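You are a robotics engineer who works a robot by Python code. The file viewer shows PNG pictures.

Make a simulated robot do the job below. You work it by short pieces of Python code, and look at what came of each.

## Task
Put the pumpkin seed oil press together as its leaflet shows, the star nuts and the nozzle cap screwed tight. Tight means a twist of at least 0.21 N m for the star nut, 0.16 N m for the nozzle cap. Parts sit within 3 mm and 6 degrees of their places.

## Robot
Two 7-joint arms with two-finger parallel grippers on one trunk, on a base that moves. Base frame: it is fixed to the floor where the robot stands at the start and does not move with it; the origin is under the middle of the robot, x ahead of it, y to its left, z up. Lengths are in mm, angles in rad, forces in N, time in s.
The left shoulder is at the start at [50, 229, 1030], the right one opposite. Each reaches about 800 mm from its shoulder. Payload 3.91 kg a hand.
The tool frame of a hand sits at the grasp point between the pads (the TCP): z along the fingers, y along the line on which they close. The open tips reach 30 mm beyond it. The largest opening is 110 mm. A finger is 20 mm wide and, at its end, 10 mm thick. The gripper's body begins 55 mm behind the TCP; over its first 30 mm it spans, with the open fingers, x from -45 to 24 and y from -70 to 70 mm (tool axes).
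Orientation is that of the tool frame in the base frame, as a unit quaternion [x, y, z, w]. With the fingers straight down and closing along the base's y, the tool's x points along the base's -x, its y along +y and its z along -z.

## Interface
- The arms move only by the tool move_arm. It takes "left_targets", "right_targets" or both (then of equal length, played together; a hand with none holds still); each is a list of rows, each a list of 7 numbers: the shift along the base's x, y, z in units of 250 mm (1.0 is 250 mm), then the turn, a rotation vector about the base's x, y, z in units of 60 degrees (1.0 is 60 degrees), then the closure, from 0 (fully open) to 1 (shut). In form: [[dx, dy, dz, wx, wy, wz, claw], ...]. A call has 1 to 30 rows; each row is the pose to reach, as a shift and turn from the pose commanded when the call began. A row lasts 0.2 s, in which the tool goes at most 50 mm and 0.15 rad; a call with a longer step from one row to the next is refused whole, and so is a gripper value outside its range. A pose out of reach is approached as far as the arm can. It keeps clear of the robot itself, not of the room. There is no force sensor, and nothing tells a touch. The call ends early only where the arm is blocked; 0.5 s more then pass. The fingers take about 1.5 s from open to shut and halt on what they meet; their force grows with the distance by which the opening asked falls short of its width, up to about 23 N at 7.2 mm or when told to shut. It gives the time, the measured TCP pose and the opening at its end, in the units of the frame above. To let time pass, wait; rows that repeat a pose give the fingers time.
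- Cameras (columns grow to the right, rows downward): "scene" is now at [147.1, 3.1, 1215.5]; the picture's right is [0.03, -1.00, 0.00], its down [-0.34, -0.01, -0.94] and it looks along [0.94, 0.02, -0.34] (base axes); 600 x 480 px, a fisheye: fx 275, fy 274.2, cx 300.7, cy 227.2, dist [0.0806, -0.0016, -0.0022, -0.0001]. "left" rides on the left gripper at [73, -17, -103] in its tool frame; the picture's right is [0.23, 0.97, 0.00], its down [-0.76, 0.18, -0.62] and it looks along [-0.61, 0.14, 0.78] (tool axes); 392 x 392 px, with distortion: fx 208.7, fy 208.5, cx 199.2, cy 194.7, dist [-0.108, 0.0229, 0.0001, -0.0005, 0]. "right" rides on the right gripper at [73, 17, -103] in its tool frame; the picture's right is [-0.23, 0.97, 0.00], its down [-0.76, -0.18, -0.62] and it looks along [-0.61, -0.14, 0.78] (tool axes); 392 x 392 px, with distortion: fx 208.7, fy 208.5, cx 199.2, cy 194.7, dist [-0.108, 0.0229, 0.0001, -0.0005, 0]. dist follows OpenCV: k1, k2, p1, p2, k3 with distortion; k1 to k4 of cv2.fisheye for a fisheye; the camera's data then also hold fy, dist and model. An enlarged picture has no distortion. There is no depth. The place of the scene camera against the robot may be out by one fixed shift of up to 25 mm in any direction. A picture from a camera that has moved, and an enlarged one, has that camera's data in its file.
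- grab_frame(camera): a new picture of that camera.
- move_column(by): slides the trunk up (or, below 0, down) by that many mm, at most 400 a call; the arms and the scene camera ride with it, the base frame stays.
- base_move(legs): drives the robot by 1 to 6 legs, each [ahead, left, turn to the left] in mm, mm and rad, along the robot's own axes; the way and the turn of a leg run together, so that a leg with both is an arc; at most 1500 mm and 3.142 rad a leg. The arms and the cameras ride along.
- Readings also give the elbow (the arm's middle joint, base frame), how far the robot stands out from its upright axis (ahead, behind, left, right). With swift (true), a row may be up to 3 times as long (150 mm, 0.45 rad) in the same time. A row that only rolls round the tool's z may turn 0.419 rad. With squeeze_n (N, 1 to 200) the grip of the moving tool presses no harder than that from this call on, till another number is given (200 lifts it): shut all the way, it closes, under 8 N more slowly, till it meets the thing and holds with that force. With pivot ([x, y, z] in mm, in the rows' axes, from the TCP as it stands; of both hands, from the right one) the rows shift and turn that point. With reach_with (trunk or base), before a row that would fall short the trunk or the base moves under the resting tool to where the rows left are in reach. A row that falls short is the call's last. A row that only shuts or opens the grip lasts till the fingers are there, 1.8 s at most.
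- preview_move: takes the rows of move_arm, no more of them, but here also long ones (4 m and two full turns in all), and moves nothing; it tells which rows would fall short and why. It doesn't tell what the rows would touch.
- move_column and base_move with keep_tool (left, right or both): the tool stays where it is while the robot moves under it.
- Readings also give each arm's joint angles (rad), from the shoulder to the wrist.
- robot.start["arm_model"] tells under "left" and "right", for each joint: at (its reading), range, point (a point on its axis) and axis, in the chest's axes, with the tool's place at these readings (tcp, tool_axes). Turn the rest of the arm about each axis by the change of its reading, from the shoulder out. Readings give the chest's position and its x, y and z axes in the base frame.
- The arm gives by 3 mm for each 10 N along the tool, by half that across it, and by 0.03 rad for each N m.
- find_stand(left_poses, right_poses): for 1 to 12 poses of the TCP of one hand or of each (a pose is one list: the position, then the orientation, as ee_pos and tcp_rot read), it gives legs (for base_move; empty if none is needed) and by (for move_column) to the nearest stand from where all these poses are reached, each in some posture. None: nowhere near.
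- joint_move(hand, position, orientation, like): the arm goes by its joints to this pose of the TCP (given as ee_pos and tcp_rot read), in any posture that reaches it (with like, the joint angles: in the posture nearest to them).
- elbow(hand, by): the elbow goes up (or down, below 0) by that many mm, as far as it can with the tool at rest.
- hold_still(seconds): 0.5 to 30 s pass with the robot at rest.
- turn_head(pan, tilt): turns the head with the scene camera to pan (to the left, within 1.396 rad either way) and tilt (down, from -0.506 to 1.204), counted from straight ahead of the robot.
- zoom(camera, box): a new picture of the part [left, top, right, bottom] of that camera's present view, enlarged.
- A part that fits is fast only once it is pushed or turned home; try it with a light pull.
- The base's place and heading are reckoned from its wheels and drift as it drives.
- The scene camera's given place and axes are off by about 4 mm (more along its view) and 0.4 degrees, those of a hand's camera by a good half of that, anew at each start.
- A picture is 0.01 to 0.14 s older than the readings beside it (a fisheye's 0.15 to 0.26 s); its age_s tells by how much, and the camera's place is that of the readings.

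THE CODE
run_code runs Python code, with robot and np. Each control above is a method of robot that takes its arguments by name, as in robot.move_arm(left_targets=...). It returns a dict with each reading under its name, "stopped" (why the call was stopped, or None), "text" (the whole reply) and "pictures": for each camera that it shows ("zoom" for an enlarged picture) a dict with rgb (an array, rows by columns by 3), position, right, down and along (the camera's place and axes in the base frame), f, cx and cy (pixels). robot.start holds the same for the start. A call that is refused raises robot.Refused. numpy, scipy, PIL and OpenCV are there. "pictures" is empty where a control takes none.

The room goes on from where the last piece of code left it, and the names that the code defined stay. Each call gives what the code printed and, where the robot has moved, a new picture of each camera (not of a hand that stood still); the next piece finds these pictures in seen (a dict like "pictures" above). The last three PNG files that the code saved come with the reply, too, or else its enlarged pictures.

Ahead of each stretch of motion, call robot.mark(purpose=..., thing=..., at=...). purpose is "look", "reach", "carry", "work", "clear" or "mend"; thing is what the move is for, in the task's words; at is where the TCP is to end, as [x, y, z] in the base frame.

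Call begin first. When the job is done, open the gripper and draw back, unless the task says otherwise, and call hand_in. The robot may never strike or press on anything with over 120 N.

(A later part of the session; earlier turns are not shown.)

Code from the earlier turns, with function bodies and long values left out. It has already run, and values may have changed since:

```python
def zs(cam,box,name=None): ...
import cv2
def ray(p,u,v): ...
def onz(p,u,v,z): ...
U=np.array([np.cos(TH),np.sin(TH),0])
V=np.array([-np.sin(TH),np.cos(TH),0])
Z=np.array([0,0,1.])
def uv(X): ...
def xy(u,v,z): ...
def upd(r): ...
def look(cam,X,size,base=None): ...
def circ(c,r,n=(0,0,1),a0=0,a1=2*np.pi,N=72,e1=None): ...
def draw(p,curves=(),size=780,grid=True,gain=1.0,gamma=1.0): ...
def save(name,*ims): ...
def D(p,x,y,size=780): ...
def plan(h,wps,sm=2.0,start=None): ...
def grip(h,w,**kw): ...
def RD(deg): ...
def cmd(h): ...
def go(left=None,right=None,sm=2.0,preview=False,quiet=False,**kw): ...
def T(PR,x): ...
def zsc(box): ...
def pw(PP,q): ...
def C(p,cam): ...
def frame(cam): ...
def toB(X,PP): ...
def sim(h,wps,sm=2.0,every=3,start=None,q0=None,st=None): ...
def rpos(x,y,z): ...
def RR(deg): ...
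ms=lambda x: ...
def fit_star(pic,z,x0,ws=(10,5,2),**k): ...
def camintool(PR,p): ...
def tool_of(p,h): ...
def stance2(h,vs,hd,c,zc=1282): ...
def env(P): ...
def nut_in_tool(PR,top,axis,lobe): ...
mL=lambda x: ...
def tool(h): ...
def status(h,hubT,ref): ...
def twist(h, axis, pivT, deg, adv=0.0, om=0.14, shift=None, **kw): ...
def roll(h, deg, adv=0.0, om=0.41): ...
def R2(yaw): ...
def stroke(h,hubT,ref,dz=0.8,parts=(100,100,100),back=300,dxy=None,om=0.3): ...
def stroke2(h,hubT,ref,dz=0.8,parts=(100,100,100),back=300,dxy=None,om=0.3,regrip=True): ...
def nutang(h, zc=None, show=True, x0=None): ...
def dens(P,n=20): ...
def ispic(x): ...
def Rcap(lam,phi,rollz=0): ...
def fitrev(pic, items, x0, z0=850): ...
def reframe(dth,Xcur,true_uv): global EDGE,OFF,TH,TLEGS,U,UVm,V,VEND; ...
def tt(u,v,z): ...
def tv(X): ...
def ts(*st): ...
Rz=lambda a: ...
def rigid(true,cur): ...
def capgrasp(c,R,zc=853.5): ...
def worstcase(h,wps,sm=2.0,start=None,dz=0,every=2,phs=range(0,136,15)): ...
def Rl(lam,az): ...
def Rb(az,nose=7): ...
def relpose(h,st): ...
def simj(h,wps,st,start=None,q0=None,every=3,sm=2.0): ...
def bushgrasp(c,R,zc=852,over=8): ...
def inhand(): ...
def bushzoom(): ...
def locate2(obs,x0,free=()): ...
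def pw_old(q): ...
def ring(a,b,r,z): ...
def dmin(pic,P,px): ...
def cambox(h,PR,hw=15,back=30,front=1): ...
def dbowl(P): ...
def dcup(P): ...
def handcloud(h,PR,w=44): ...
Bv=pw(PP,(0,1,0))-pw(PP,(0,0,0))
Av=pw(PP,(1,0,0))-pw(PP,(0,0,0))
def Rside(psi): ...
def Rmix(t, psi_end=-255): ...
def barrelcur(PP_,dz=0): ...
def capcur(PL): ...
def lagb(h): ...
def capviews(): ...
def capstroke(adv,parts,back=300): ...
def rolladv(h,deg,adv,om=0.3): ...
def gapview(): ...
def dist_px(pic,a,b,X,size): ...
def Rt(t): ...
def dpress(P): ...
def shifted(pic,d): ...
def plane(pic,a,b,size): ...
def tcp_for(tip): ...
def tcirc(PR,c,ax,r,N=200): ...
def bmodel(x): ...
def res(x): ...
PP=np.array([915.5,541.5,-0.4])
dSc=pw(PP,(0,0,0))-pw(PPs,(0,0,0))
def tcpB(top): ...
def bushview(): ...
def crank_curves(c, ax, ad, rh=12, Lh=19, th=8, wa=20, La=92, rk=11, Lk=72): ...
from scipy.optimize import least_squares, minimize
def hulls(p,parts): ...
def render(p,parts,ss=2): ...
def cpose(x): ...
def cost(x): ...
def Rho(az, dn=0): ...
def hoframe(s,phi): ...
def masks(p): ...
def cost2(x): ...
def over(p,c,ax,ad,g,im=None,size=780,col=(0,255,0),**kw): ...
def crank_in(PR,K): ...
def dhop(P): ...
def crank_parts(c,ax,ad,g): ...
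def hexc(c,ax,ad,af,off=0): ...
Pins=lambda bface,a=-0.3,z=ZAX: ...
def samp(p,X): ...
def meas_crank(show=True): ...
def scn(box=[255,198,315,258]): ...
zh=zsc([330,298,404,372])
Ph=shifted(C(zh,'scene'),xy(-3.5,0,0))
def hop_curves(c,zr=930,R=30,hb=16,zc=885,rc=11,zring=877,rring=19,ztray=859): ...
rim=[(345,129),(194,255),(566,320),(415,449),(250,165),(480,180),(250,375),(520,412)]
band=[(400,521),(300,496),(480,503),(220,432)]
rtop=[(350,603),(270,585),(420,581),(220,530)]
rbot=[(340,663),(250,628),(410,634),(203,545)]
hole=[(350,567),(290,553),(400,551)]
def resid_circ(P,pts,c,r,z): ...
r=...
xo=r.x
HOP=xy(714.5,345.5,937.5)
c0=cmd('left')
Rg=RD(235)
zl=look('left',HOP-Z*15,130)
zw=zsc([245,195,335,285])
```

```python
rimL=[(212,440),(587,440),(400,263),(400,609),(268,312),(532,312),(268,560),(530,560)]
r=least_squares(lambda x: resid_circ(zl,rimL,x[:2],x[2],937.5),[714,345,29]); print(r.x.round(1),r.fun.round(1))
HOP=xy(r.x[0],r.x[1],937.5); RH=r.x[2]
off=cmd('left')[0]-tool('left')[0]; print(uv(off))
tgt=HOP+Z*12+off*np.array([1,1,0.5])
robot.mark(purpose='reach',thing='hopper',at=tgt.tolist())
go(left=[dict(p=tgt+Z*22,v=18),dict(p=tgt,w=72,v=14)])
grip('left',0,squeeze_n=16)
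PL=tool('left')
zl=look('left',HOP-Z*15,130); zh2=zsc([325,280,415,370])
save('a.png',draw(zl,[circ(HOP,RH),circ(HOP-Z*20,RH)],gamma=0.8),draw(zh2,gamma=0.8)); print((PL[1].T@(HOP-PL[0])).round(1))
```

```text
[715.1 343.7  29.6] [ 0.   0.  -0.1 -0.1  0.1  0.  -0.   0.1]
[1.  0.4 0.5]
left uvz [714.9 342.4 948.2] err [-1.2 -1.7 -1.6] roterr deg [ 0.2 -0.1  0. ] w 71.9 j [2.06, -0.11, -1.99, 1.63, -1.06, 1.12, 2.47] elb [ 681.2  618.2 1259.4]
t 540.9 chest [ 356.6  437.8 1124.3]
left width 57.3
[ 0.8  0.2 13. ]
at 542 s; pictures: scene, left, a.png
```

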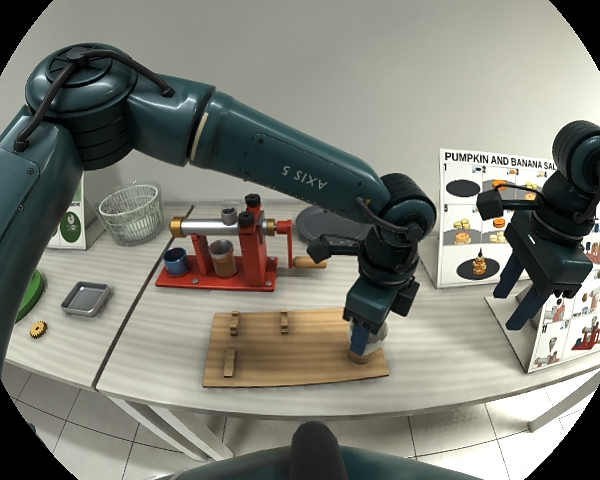

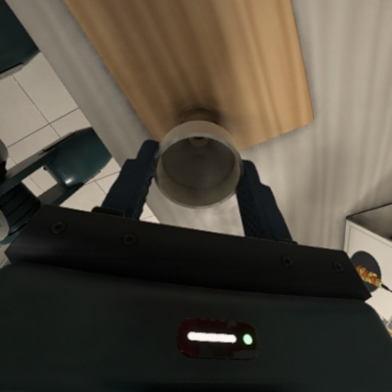

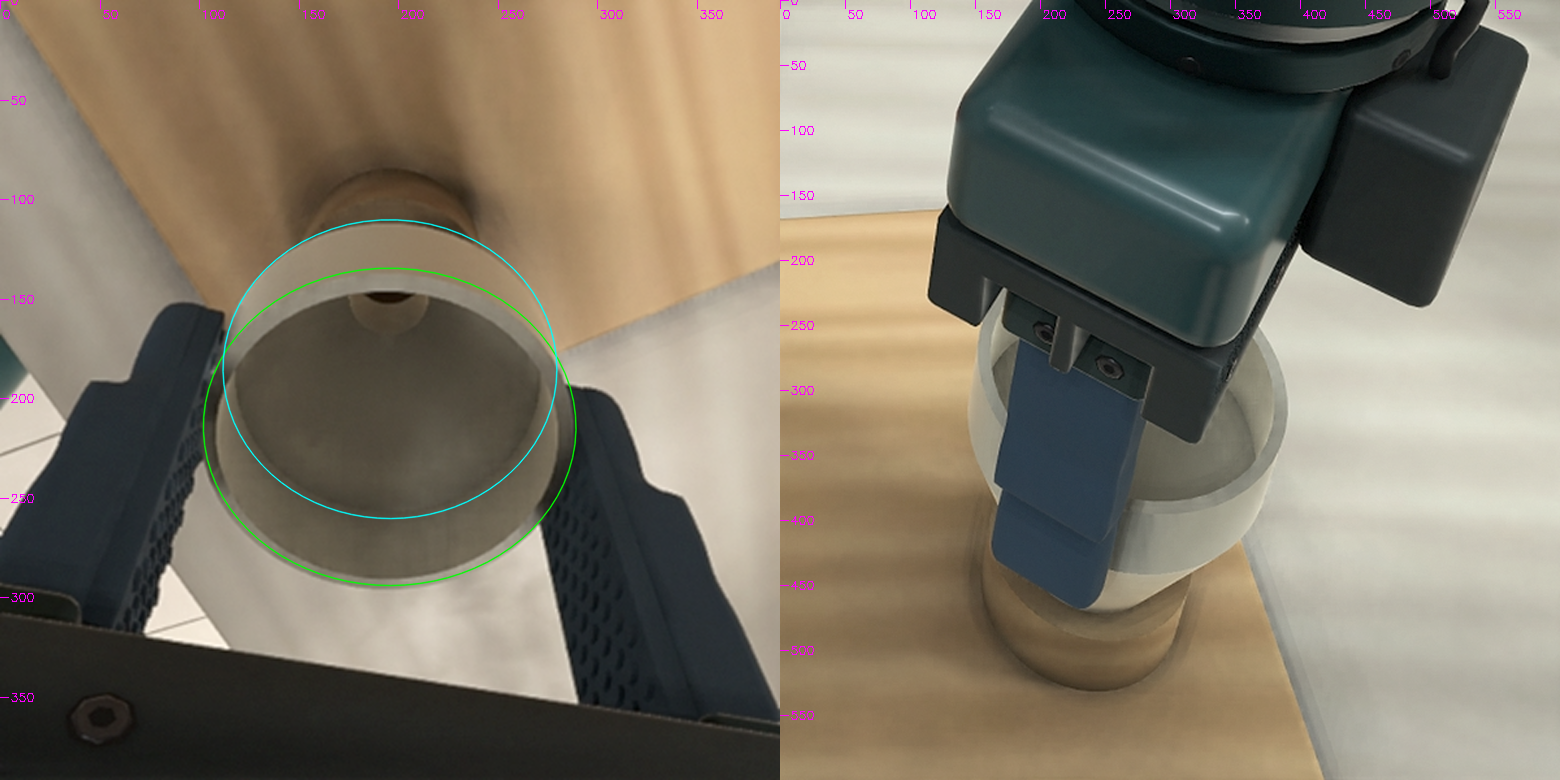

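```python
c0=cmd('left'); Rh=RD(270+PP[2]); TH0=pw(PP,(-0.3,41.5,1017))
wl=[dict(p=c0[0]+Z*38,v=15),dict(p=pw(PP,(-90,-45,1135)),v=42),dict(p=TH0+Z*122,R=Rh,v=32),dict(p=TH0+Z*104,v=12)]
rl=plan('left',wl,start=c0)[1]
print([int(dpress(np.array([T((b[0],b[1].as_matrix()),(x,y,92)) for x,y in((12,0),(-12,0),(0,12),(0,-12))])).min()) for b in rl])
robot.mark(purpose='carry',thing='hopper',at=(TH0+Z*80).tolist())
go(left=wl)
PL=tool('left')
zl=look('left',T(PL,(0,0,70)),110); zc=zsc([190,150,270,230]); Pc=shifted(C(zc,'scene'),dSc)
cv_=[circ(T(PL,(0.5,0,13)),29.3,PL[1][:,2]),circ(T(PL,(0.5,0,91)),11,PL[1][:,2]),circ(TH0,15),circ(TH0,12)]
save('a.png',draw(zl,cv_,gamma=0.7),draw(Pc,cv_,gamma=0.9)); save('b.png',draw(zl,gamma=0.7),draw(zc)); lagb('left')
```

```text
[201, 201, 200, 188, 167, 134, 101, 69, 39, 21, 16, 17, 17, 13, 8, 7]
left uvz [ 915.4  579.7 1121. ] err [-0.1 -0.1  0. ] roterr deg [ 0.   0.  -0.1] w 57.3 j [2.15, 0.3, -2.04, 1.05, -0.97, 1.63, 2.2] elb [ 664.6  742.9 1279.4]
t 545.7 chest [ 356.7  437.8 1124.3]
cmd b [  -0.3   41.5 1121. ] cam-cmd [-1.  -1.1 -0.9] read-cmd [-0.1 -0.1  0. ] rot in tool [0.07, -0.01, 0.11] [0.0, 0.0, 0.13] w 57.3 j7 2.196
at 546 s; pictures: scene, left, a.png, b.png
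```

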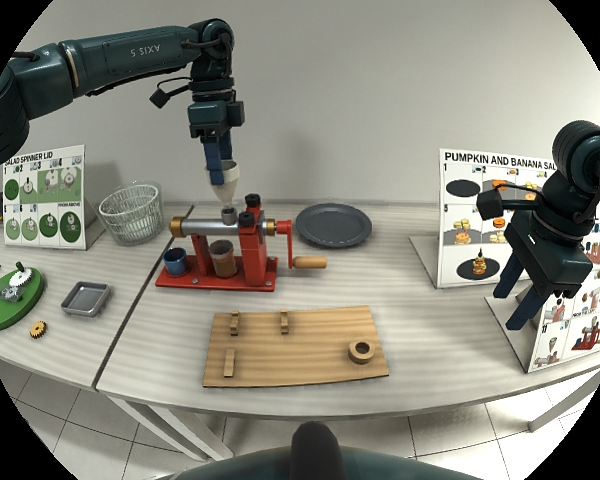

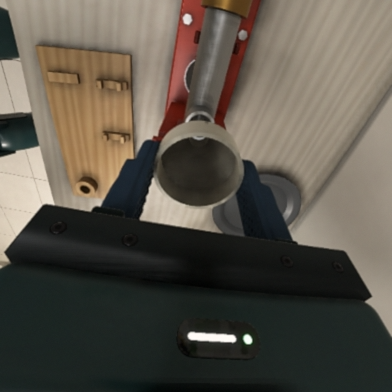

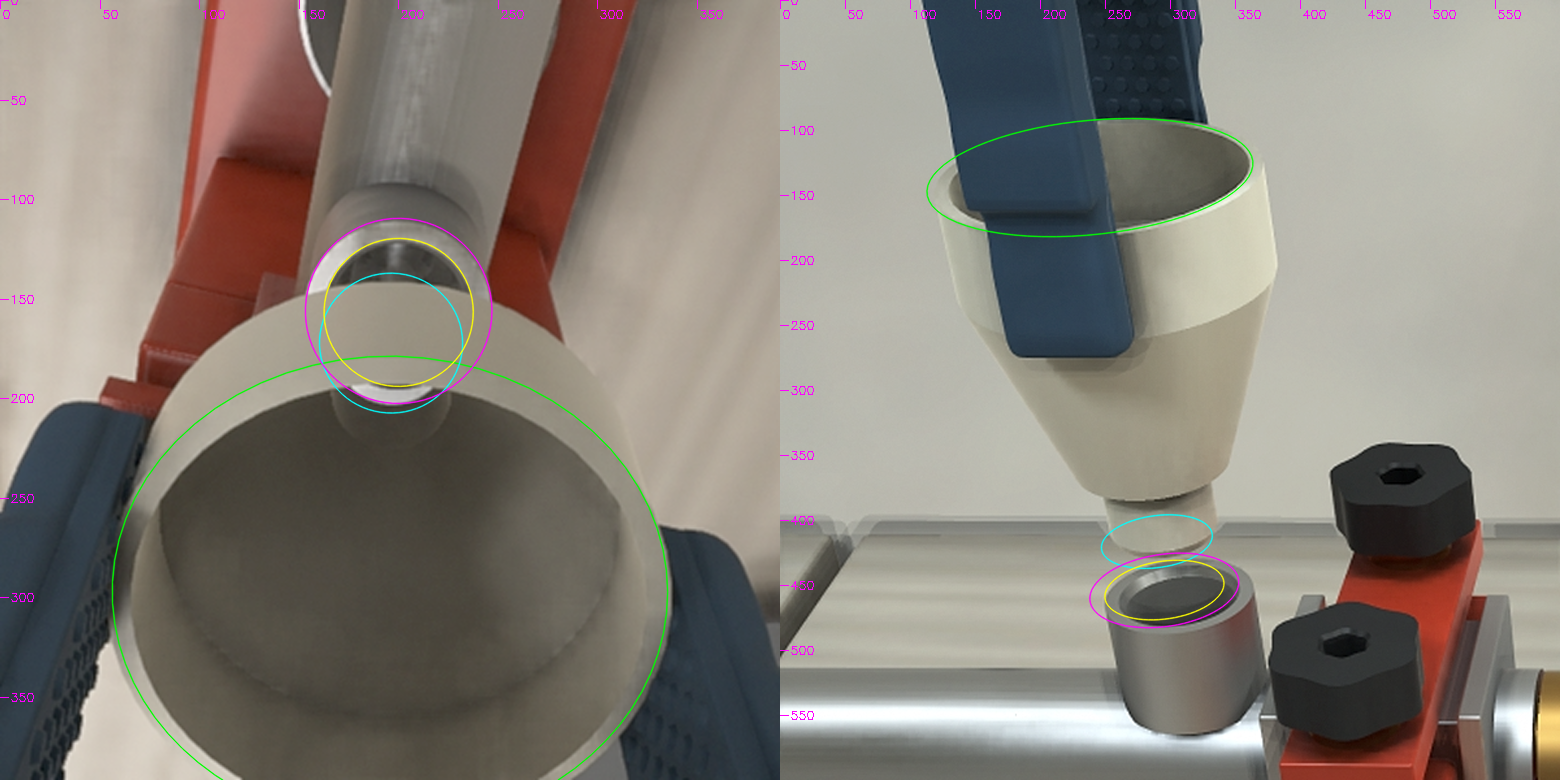

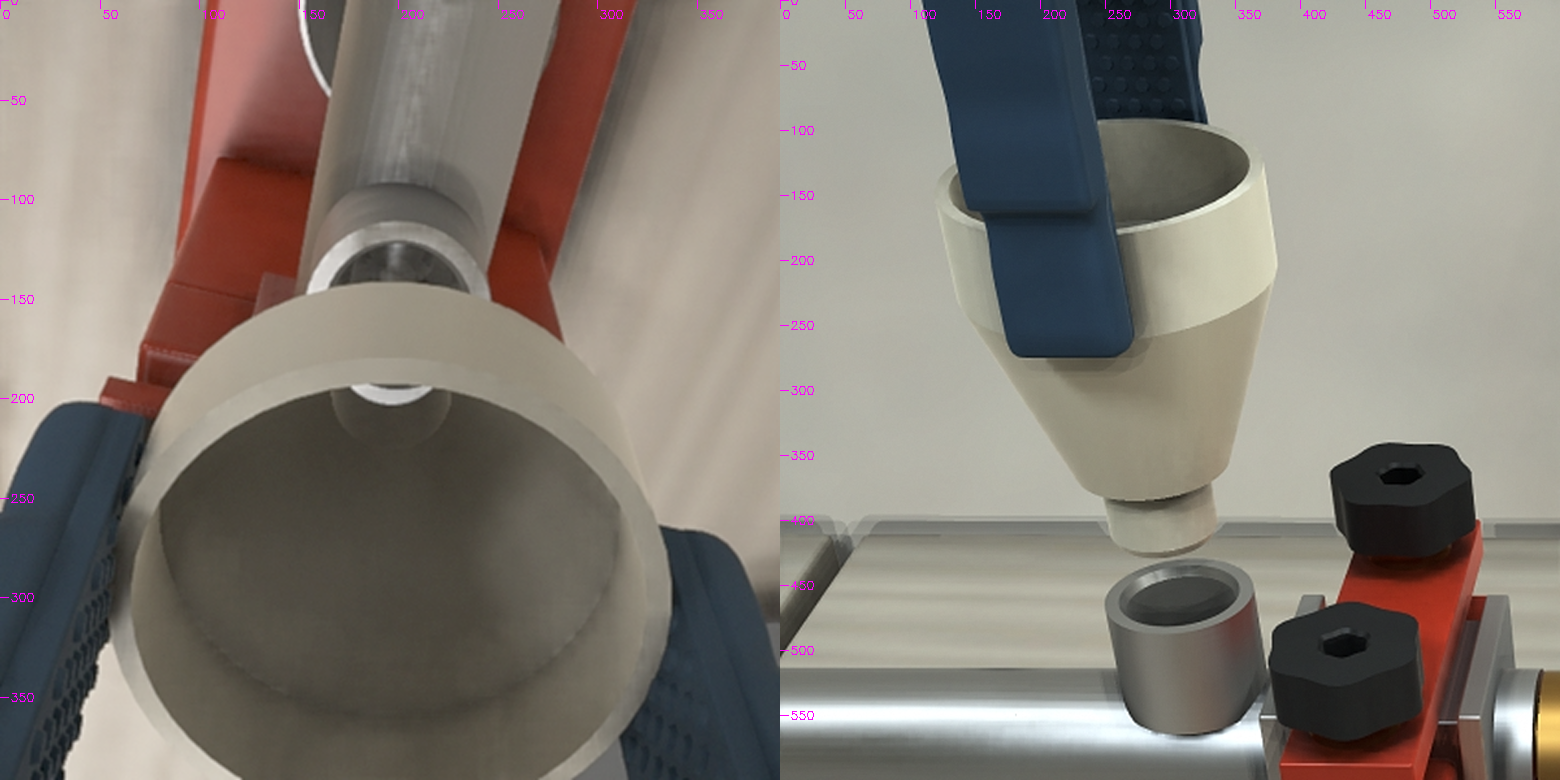

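```python
PLz=tool_of(frame('left'),'left')
zl=zs('left',[165,95,235,165]); zc=zsc([198,170,258,230]); Pc=shifted(C(zc,'scene'),dSc)
save('a.png',draw(zl,gamma=0.8),draw(zc))
```

```text
at 546 s; pictures: a.png
```

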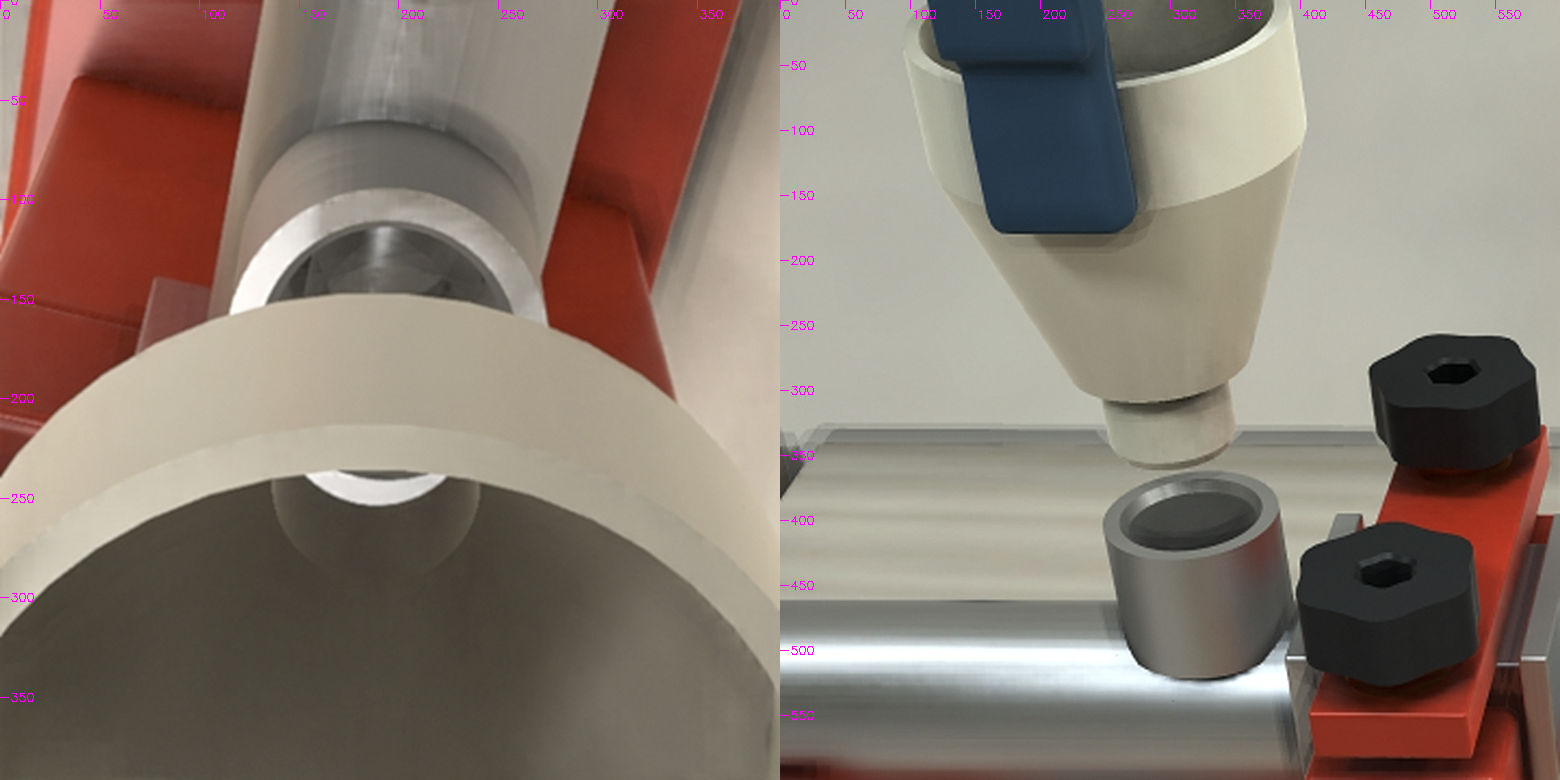

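```python
thr=[(385,188),(231,310),(548,322),(280,228),(490,228),(330,198),(440,198)]
r=least_squares(lambda x: resid_circ(zl,thr,x[:2],x[2],1017),[915,580,15]); A1=xy(r.x[0],r.x[1],1017); print('throat',r.x.round(1),r.fun.round(1))
zi=PLz[0][2]-13-61
inn=[(272,490),(480,490),(376,580),(302,552),(450,552)]
r=least_squares(lambda x: resid_circ(zl,inn,x[:2],x[2],zi),[915,580,8]); A2=xy(r.x[0],r.x[1],zi); print('neck',r.x.round(1),r.fun.round(1))
print('left cam: throat-neck',uv(A1-A2).round(1),'tool',uv(PLz[0]).round(1))
# scene: points on the two axes, on the vertical plane a=0
def onA(P,x_,y_):
    o,d=ray(*D(P,x_,y_)); X=o+d*((pw(PP,(-0.3,0,0))-o)@Av)/(d@Av); return toB(X,PP).round(1)
print('throat top',onA(Pc,(1103+1280)/2,(471+558)/2),'spigot low',onA(Pc,(1110+1236)/2,436),'cone bottom',onA(Pc,(1076+1249)/2,368),'band bottom',onA(Pc,(929+1306)/2,143))
```

```text
throat [915.5 579.2  15.1] [ 0.1 -0.1  0.1  0.1 -0.2  0.1 -0. ]
neck [914.6 579.    8.7] [-0.  -0.  -0.1  0.   0. ]
left cam: throat-neck [  0.9   0.2 -29.1] tool [ 914.5  578.7 1120.1]
throat top [  -0.3   38.6 1015.6] spigot low [  -0.3   39.4 1031.3] cone bottom [  -0.3   39.2 1044.5] band bottom [  -0.3   40.1 1085.5]
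at 546 s; pictures: none, as the robot has not moved
```

```python
c0=cmd('left'); p1=c0[0]+Av*0.9-Bv*0.4
robot.mark(purpose='carry',thing='hopper',at=(p1-Z*29).tolist())
go(left=[dict(p=p1-Z*10,v=7),dict(p=p1-Z*28,v=4.5)])
zl=look('left',T(tool('left'),(0,0,40)),110); zc=zsc([198,170,258,230])
save('a.png',draw(zl,gamma=0.8),draw(zc)); lagb('left')
```

```text
left uvz [ 915.4  579.6 1092.5] err [-1.   0.2 -0.5] roterr deg [ 0.   0.  -0.1] w 57.3 j [2.11, 0.32, -2.05, 1.1, -0.99, 1.57, 2.22] elb [ 667.1  746.1 1270.5]
t 547.5 chest [ 356.6  437.8 1124.3]
cmd b [   0.6   41.1 1093. ] cam-cmd [-1.6 -1.1  0.1] read-cmd [-1.   0.2 -0.5] rot in tool [0.09, 0.0, 0.06] [0.0, 0.0, 0.13] w 57.3 j7 2.218
at 547 s; pictures: scene, left, a.png
```

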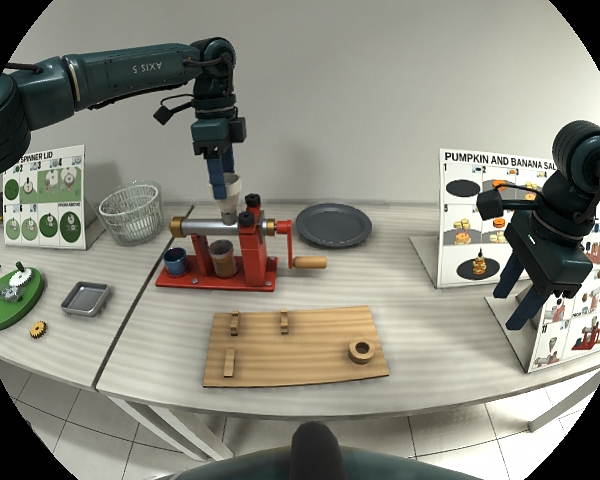

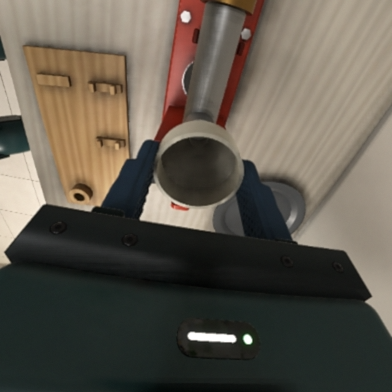

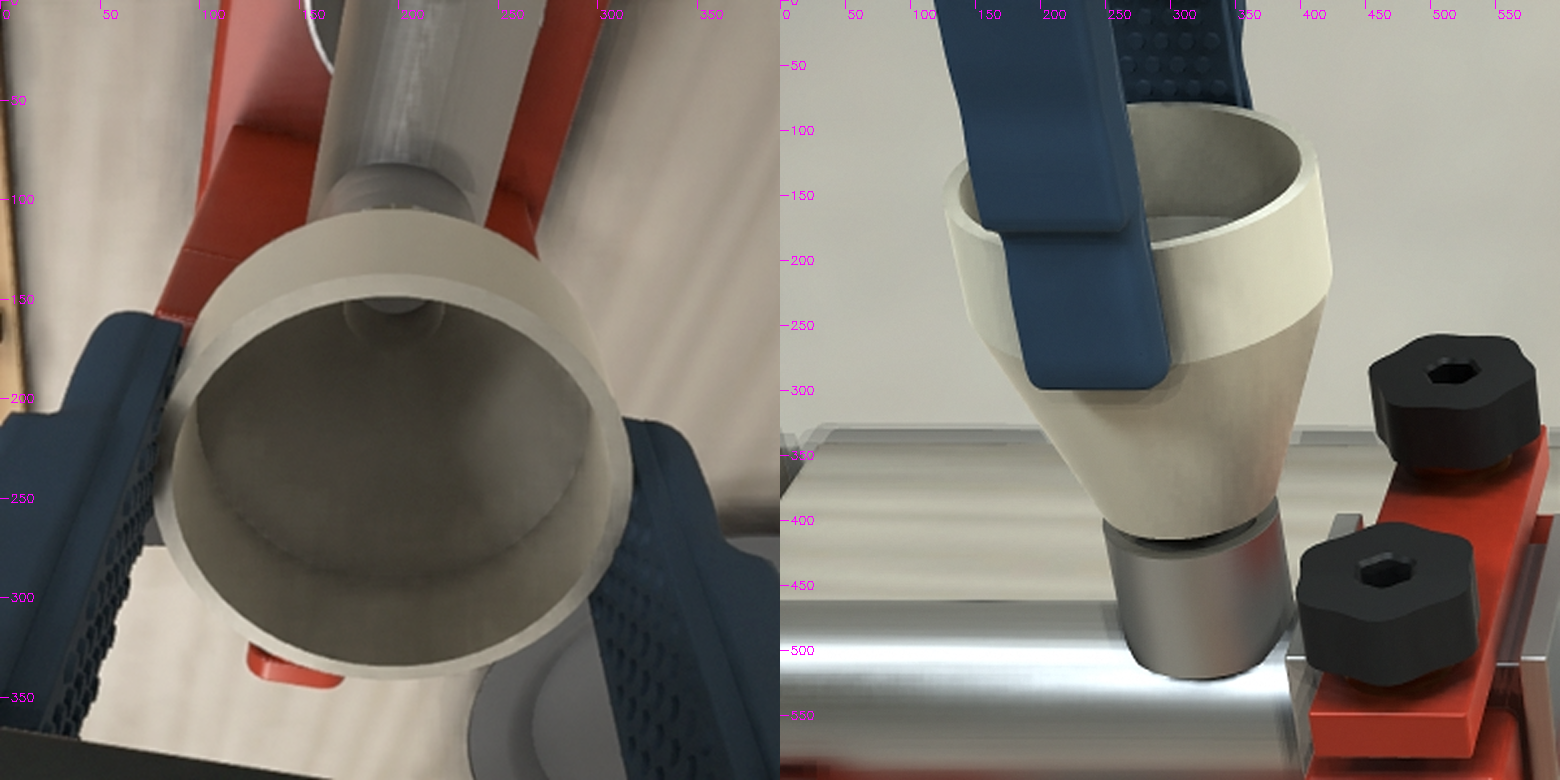

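```python
c0=cmd('left')
robot.mark(purpose='work',thing='hopper',at=(c0[0]-Z*3.3).tolist())
go(left=[dict(p=c0[0]-Z*6.5,t=2.5)])
zl=look('left',T(tool('left'),(0,0,40)),110); zc=zsc([198,170,258,230])
save('a.png',draw(zl,gamma=0.8),draw(zc)); lagb('left')
```

```text
left uvz [ 915.5  579.  1088.9] err [-0.9 -0.4  2.4] roterr deg [ 0.1 -0.1 -0.2] w 57.3 j [2.11, 0.32, -2.05, 1.11, -0.99, 1.56, 2.22] elb [ 666.5  750.9 1270.6]
t 548.5 chest [ 356.3  437.7 1124.5]
cmd b [   0.6   41.1 1086.5] cam-cmd [-0.5 -2.5  2.7] read-cmd [-0.8 -0.4  2.4] rot in tool [0.04, 0.0, 0.24] [-0.08, 0.08, 0.21] w 57.3 j7 2.222
at 549 s; pictures: scene, left, a.png
```

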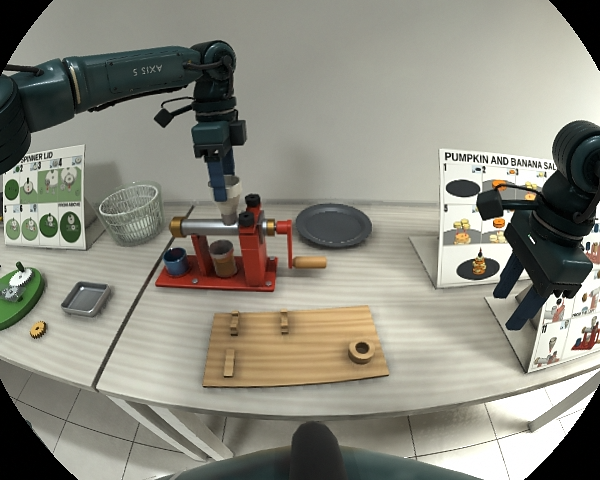

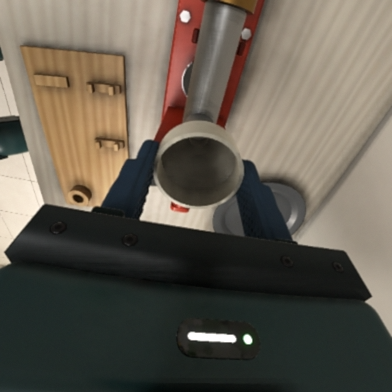

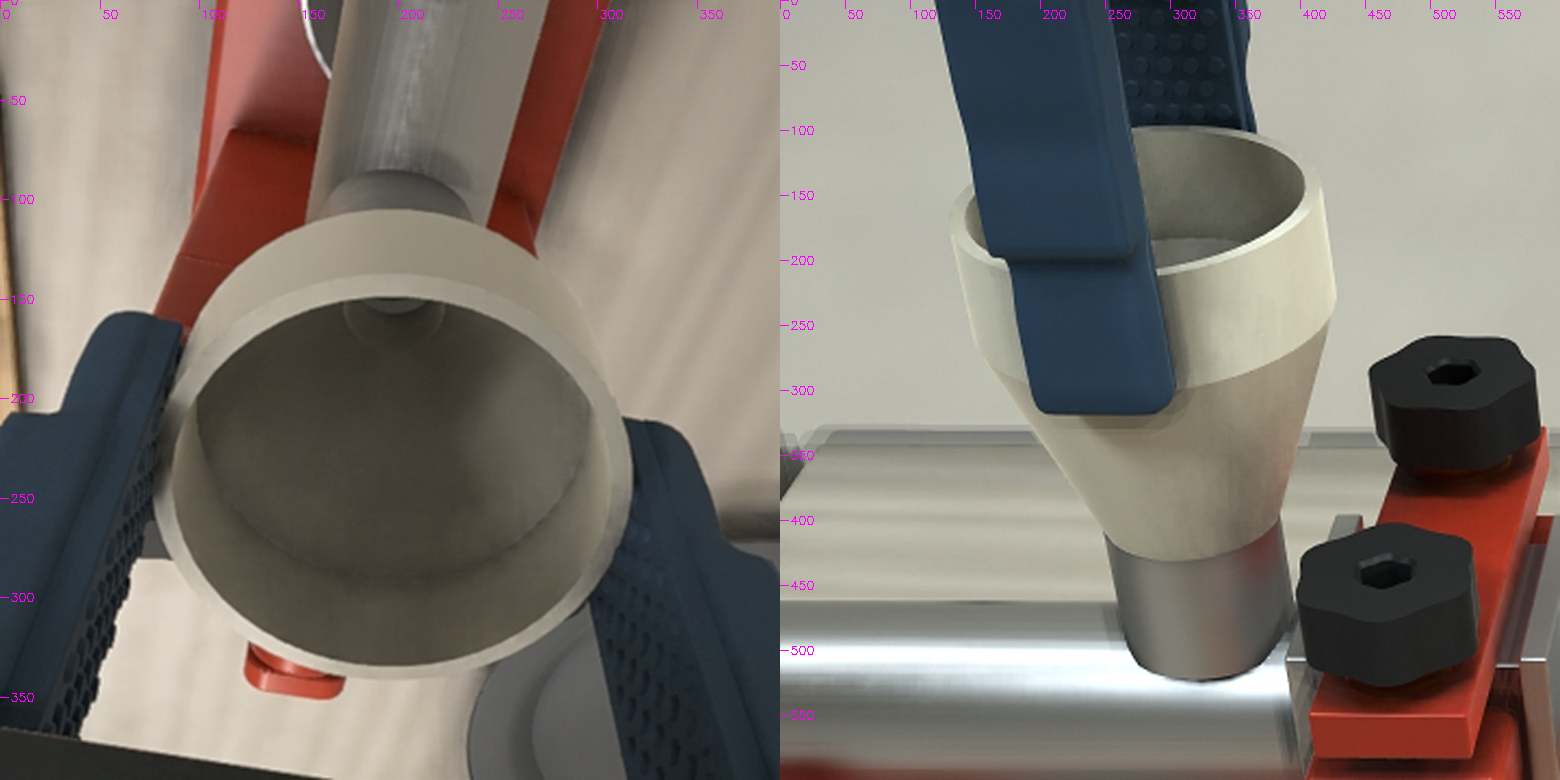

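```python
c0=cmd('left'); END=xy(770,690,1140)
robot.mark(purpose='clear',thing='hopper',at=END.tolist())
grip('left',82)
go(left=[dict(p=c0[0]+Z*52,v=20),dict(p=END,R=RD(265),v=36)])
s=frame('scene'); zp=zsc([150,140,340,330]); za=zsc([150,190,250,290]); zb2=zsc([235,185,335,285])
save('a.png',draw(zp,size=1100,grid=False)); save('b.png',draw(za,grid=False),draw(zb2,grid=False))
```

```text
left width 82.3
left uvz [ 766.7  690.3 1138.7] err [-3.3  0.3 -1.3] roterr deg [ 0.4 -0.3  0. ] w 82.3 j [2.48, 0.85, -2.09, 1.78, -0.99, 1.67, 2.28] elb [ 549.1  892.6 1290.1]
t 552.1 chest [ 356.6  438.  1124.6]
at 552 s; pictures: scene, left, a.png, b.png
```

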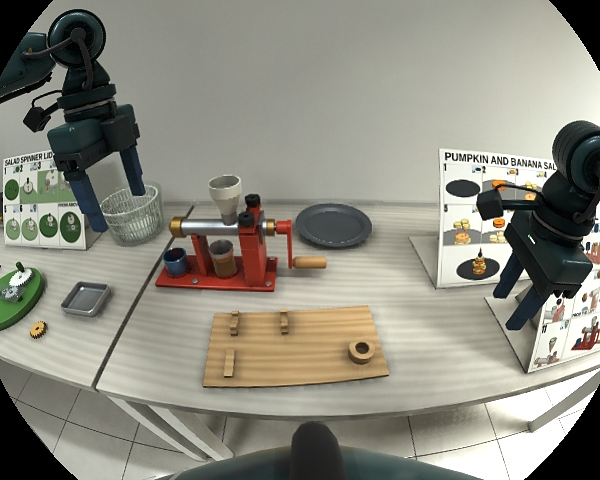

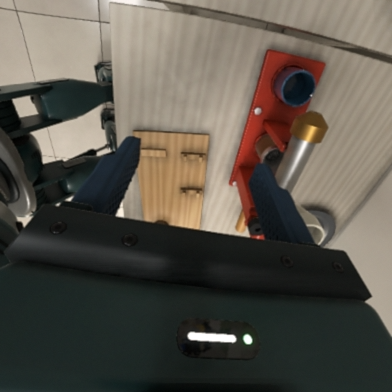

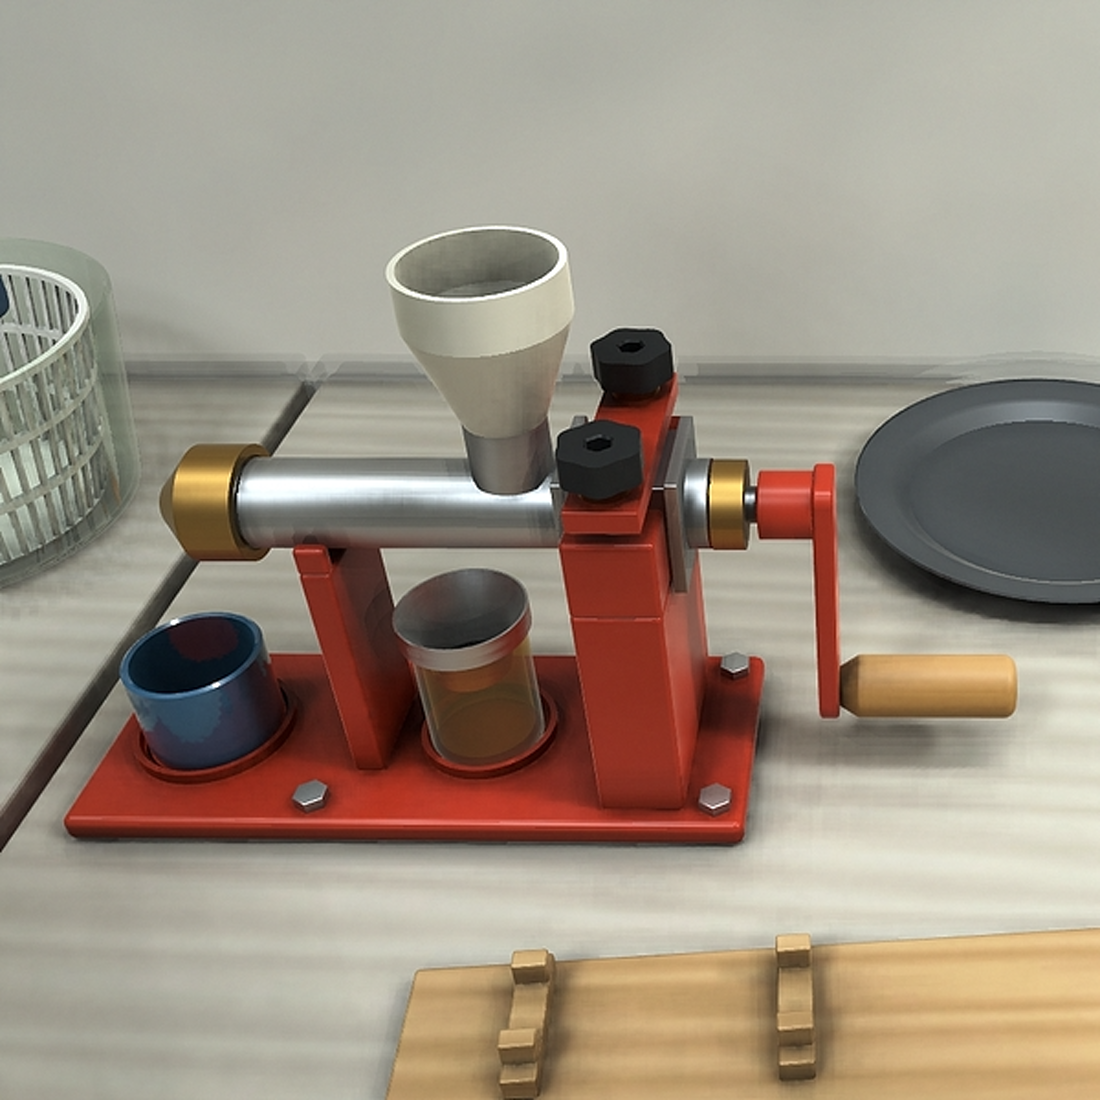

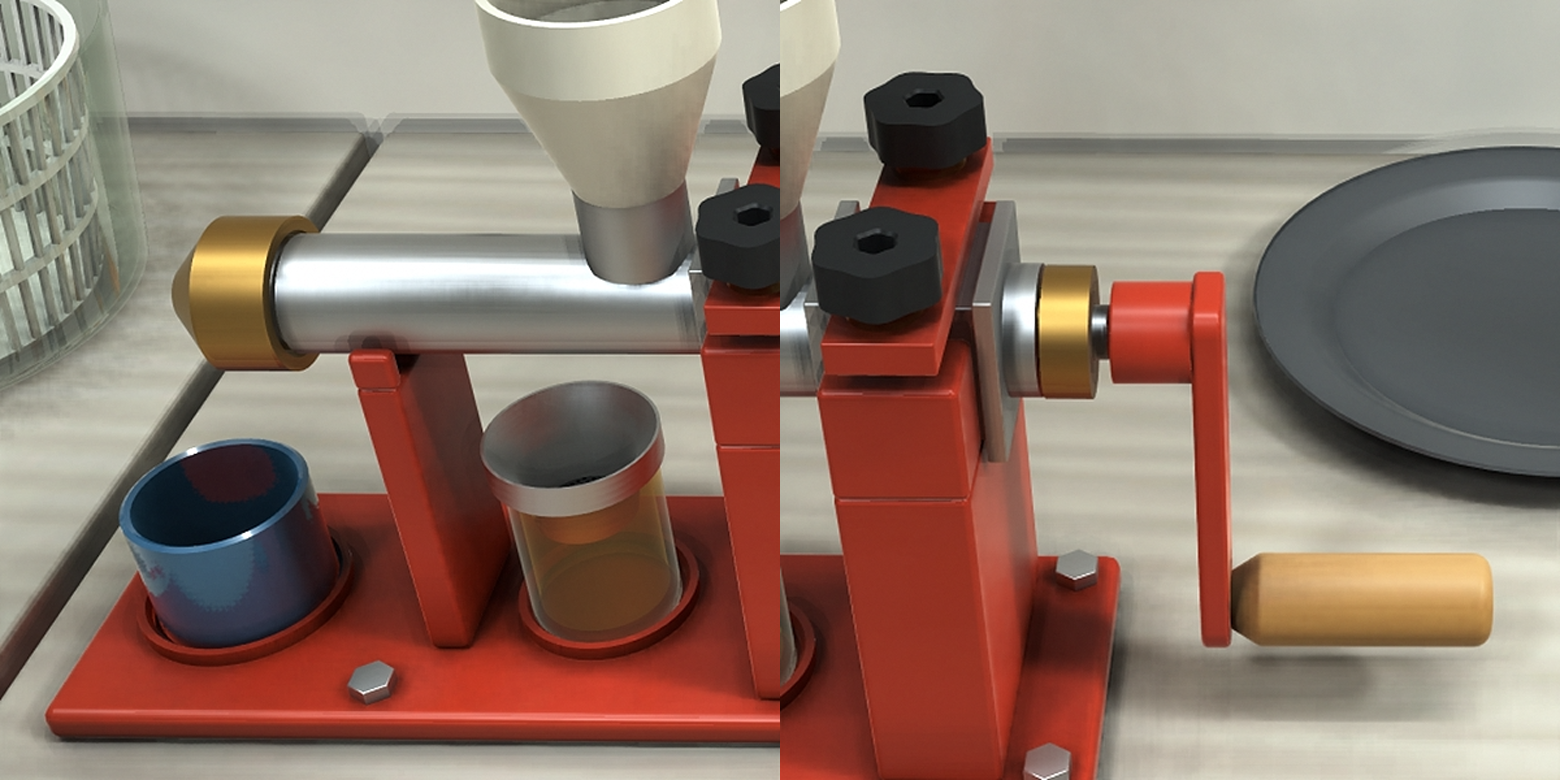

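```python
z_a=zsc([250,200,310,260]); h_a=zsc([198,170,258,230])
upd(robot.hold_still(seconds=5))
z_b=zsc([250,200,310,260]); h_b=zsc([198,170,258,230])
def sh(a,b,box):
    x0,y0,x1,y1=box; f=lambda p: cv2.cvtColor(p['rgb'][y0:y1,x0:x1],cv2.COLOR_RGB2GRAY).astype(np.float32)
    w=cv2.createHanningWindow((x1-x0,y1-y0),cv2.CV_32F); return np.round(np.array(cv2.phaseCorrelate(f(a),f(b),w)[0])/4.2,2)
print('stand',sh(z_a,z_b,(20,150,180,450)),'bush',sh(z_a,z_b,(180,190,280,380)),'crank',sh(z_a,z_b,(280,190,440,500)),'hopper',sh(h_a,h_b,(110,70,450,440)))
save('a.png',draw(z_b,grid=False),draw(h_b,grid=False))
lf=zsc([510,280,600,375]); save('b.png',draw(lf,size=900,grid=False))
import os; print(sorted(f for f in os.listdir('.') if f.endswith('.png')))
```

```text
stand [ 0.2 -0.1] bush [ 0.1 -0. ] crank [ 0.2 -0.1] hopper [0.1 0. ]
['a.png', 'b.png', 'c.png', 'c2.png', 'pl.png', 'pr.png', 's.png', 't.png', 'z2a.png']
at 557 s; pictures: scene, a.png, b.png
```

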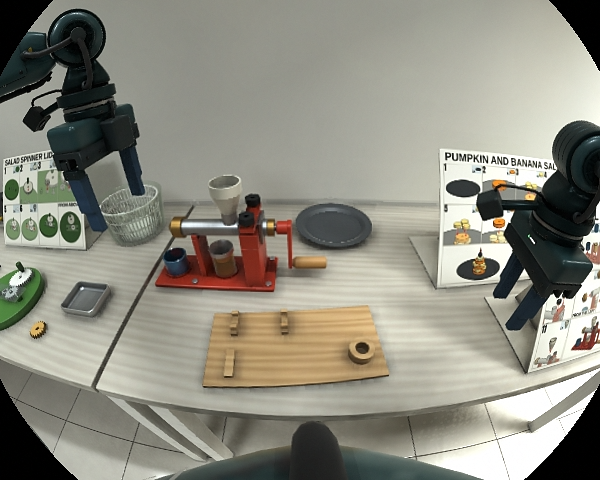

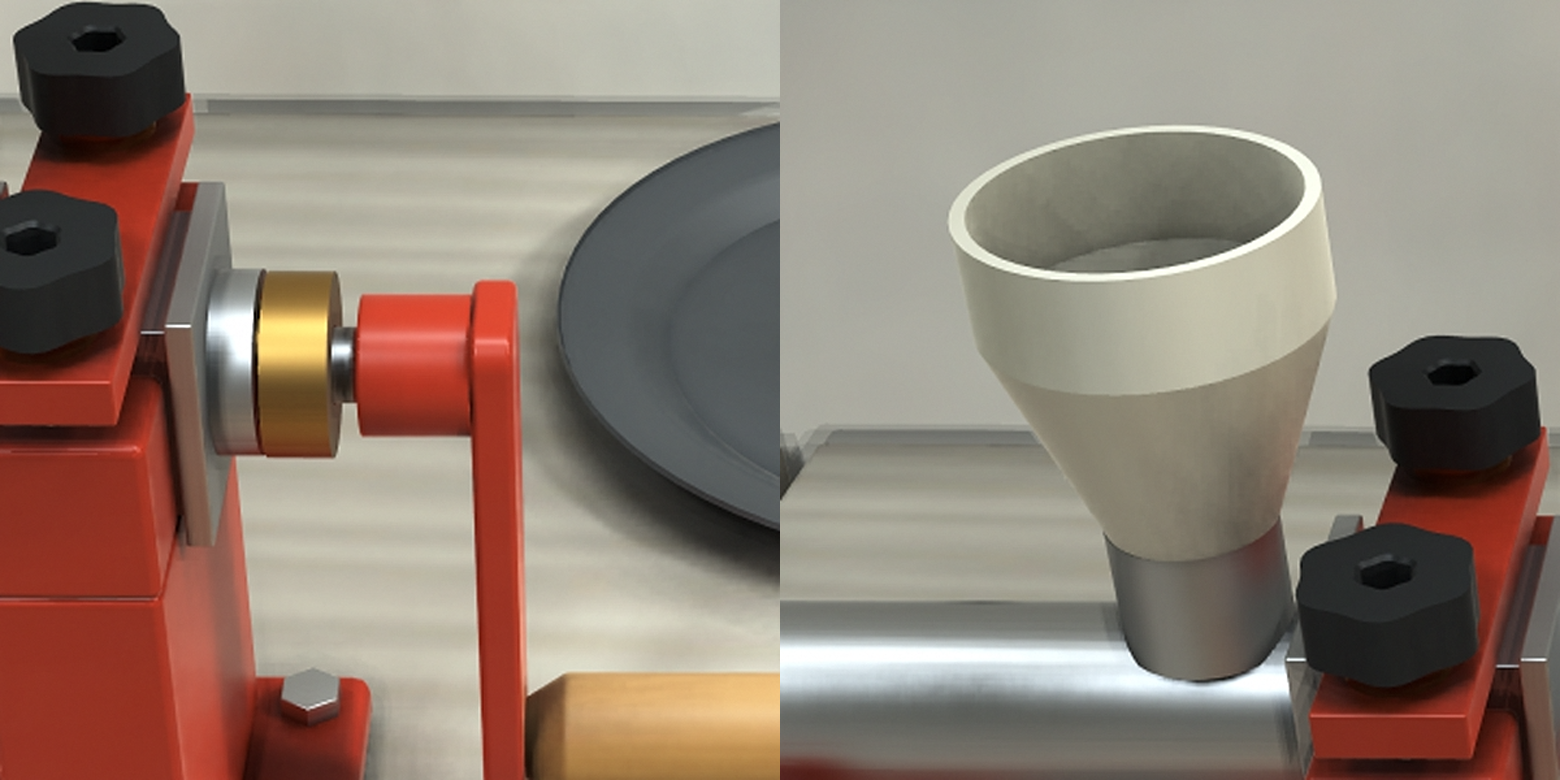

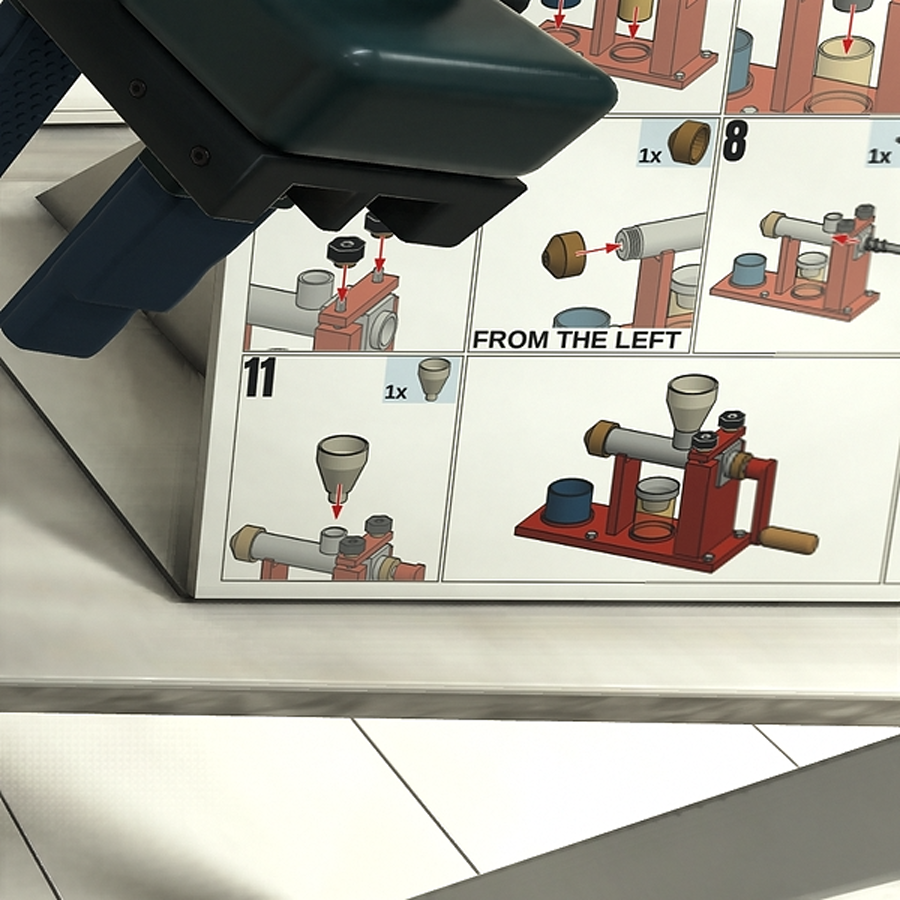

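Request:
hand_in()

```text
Handed in.
```

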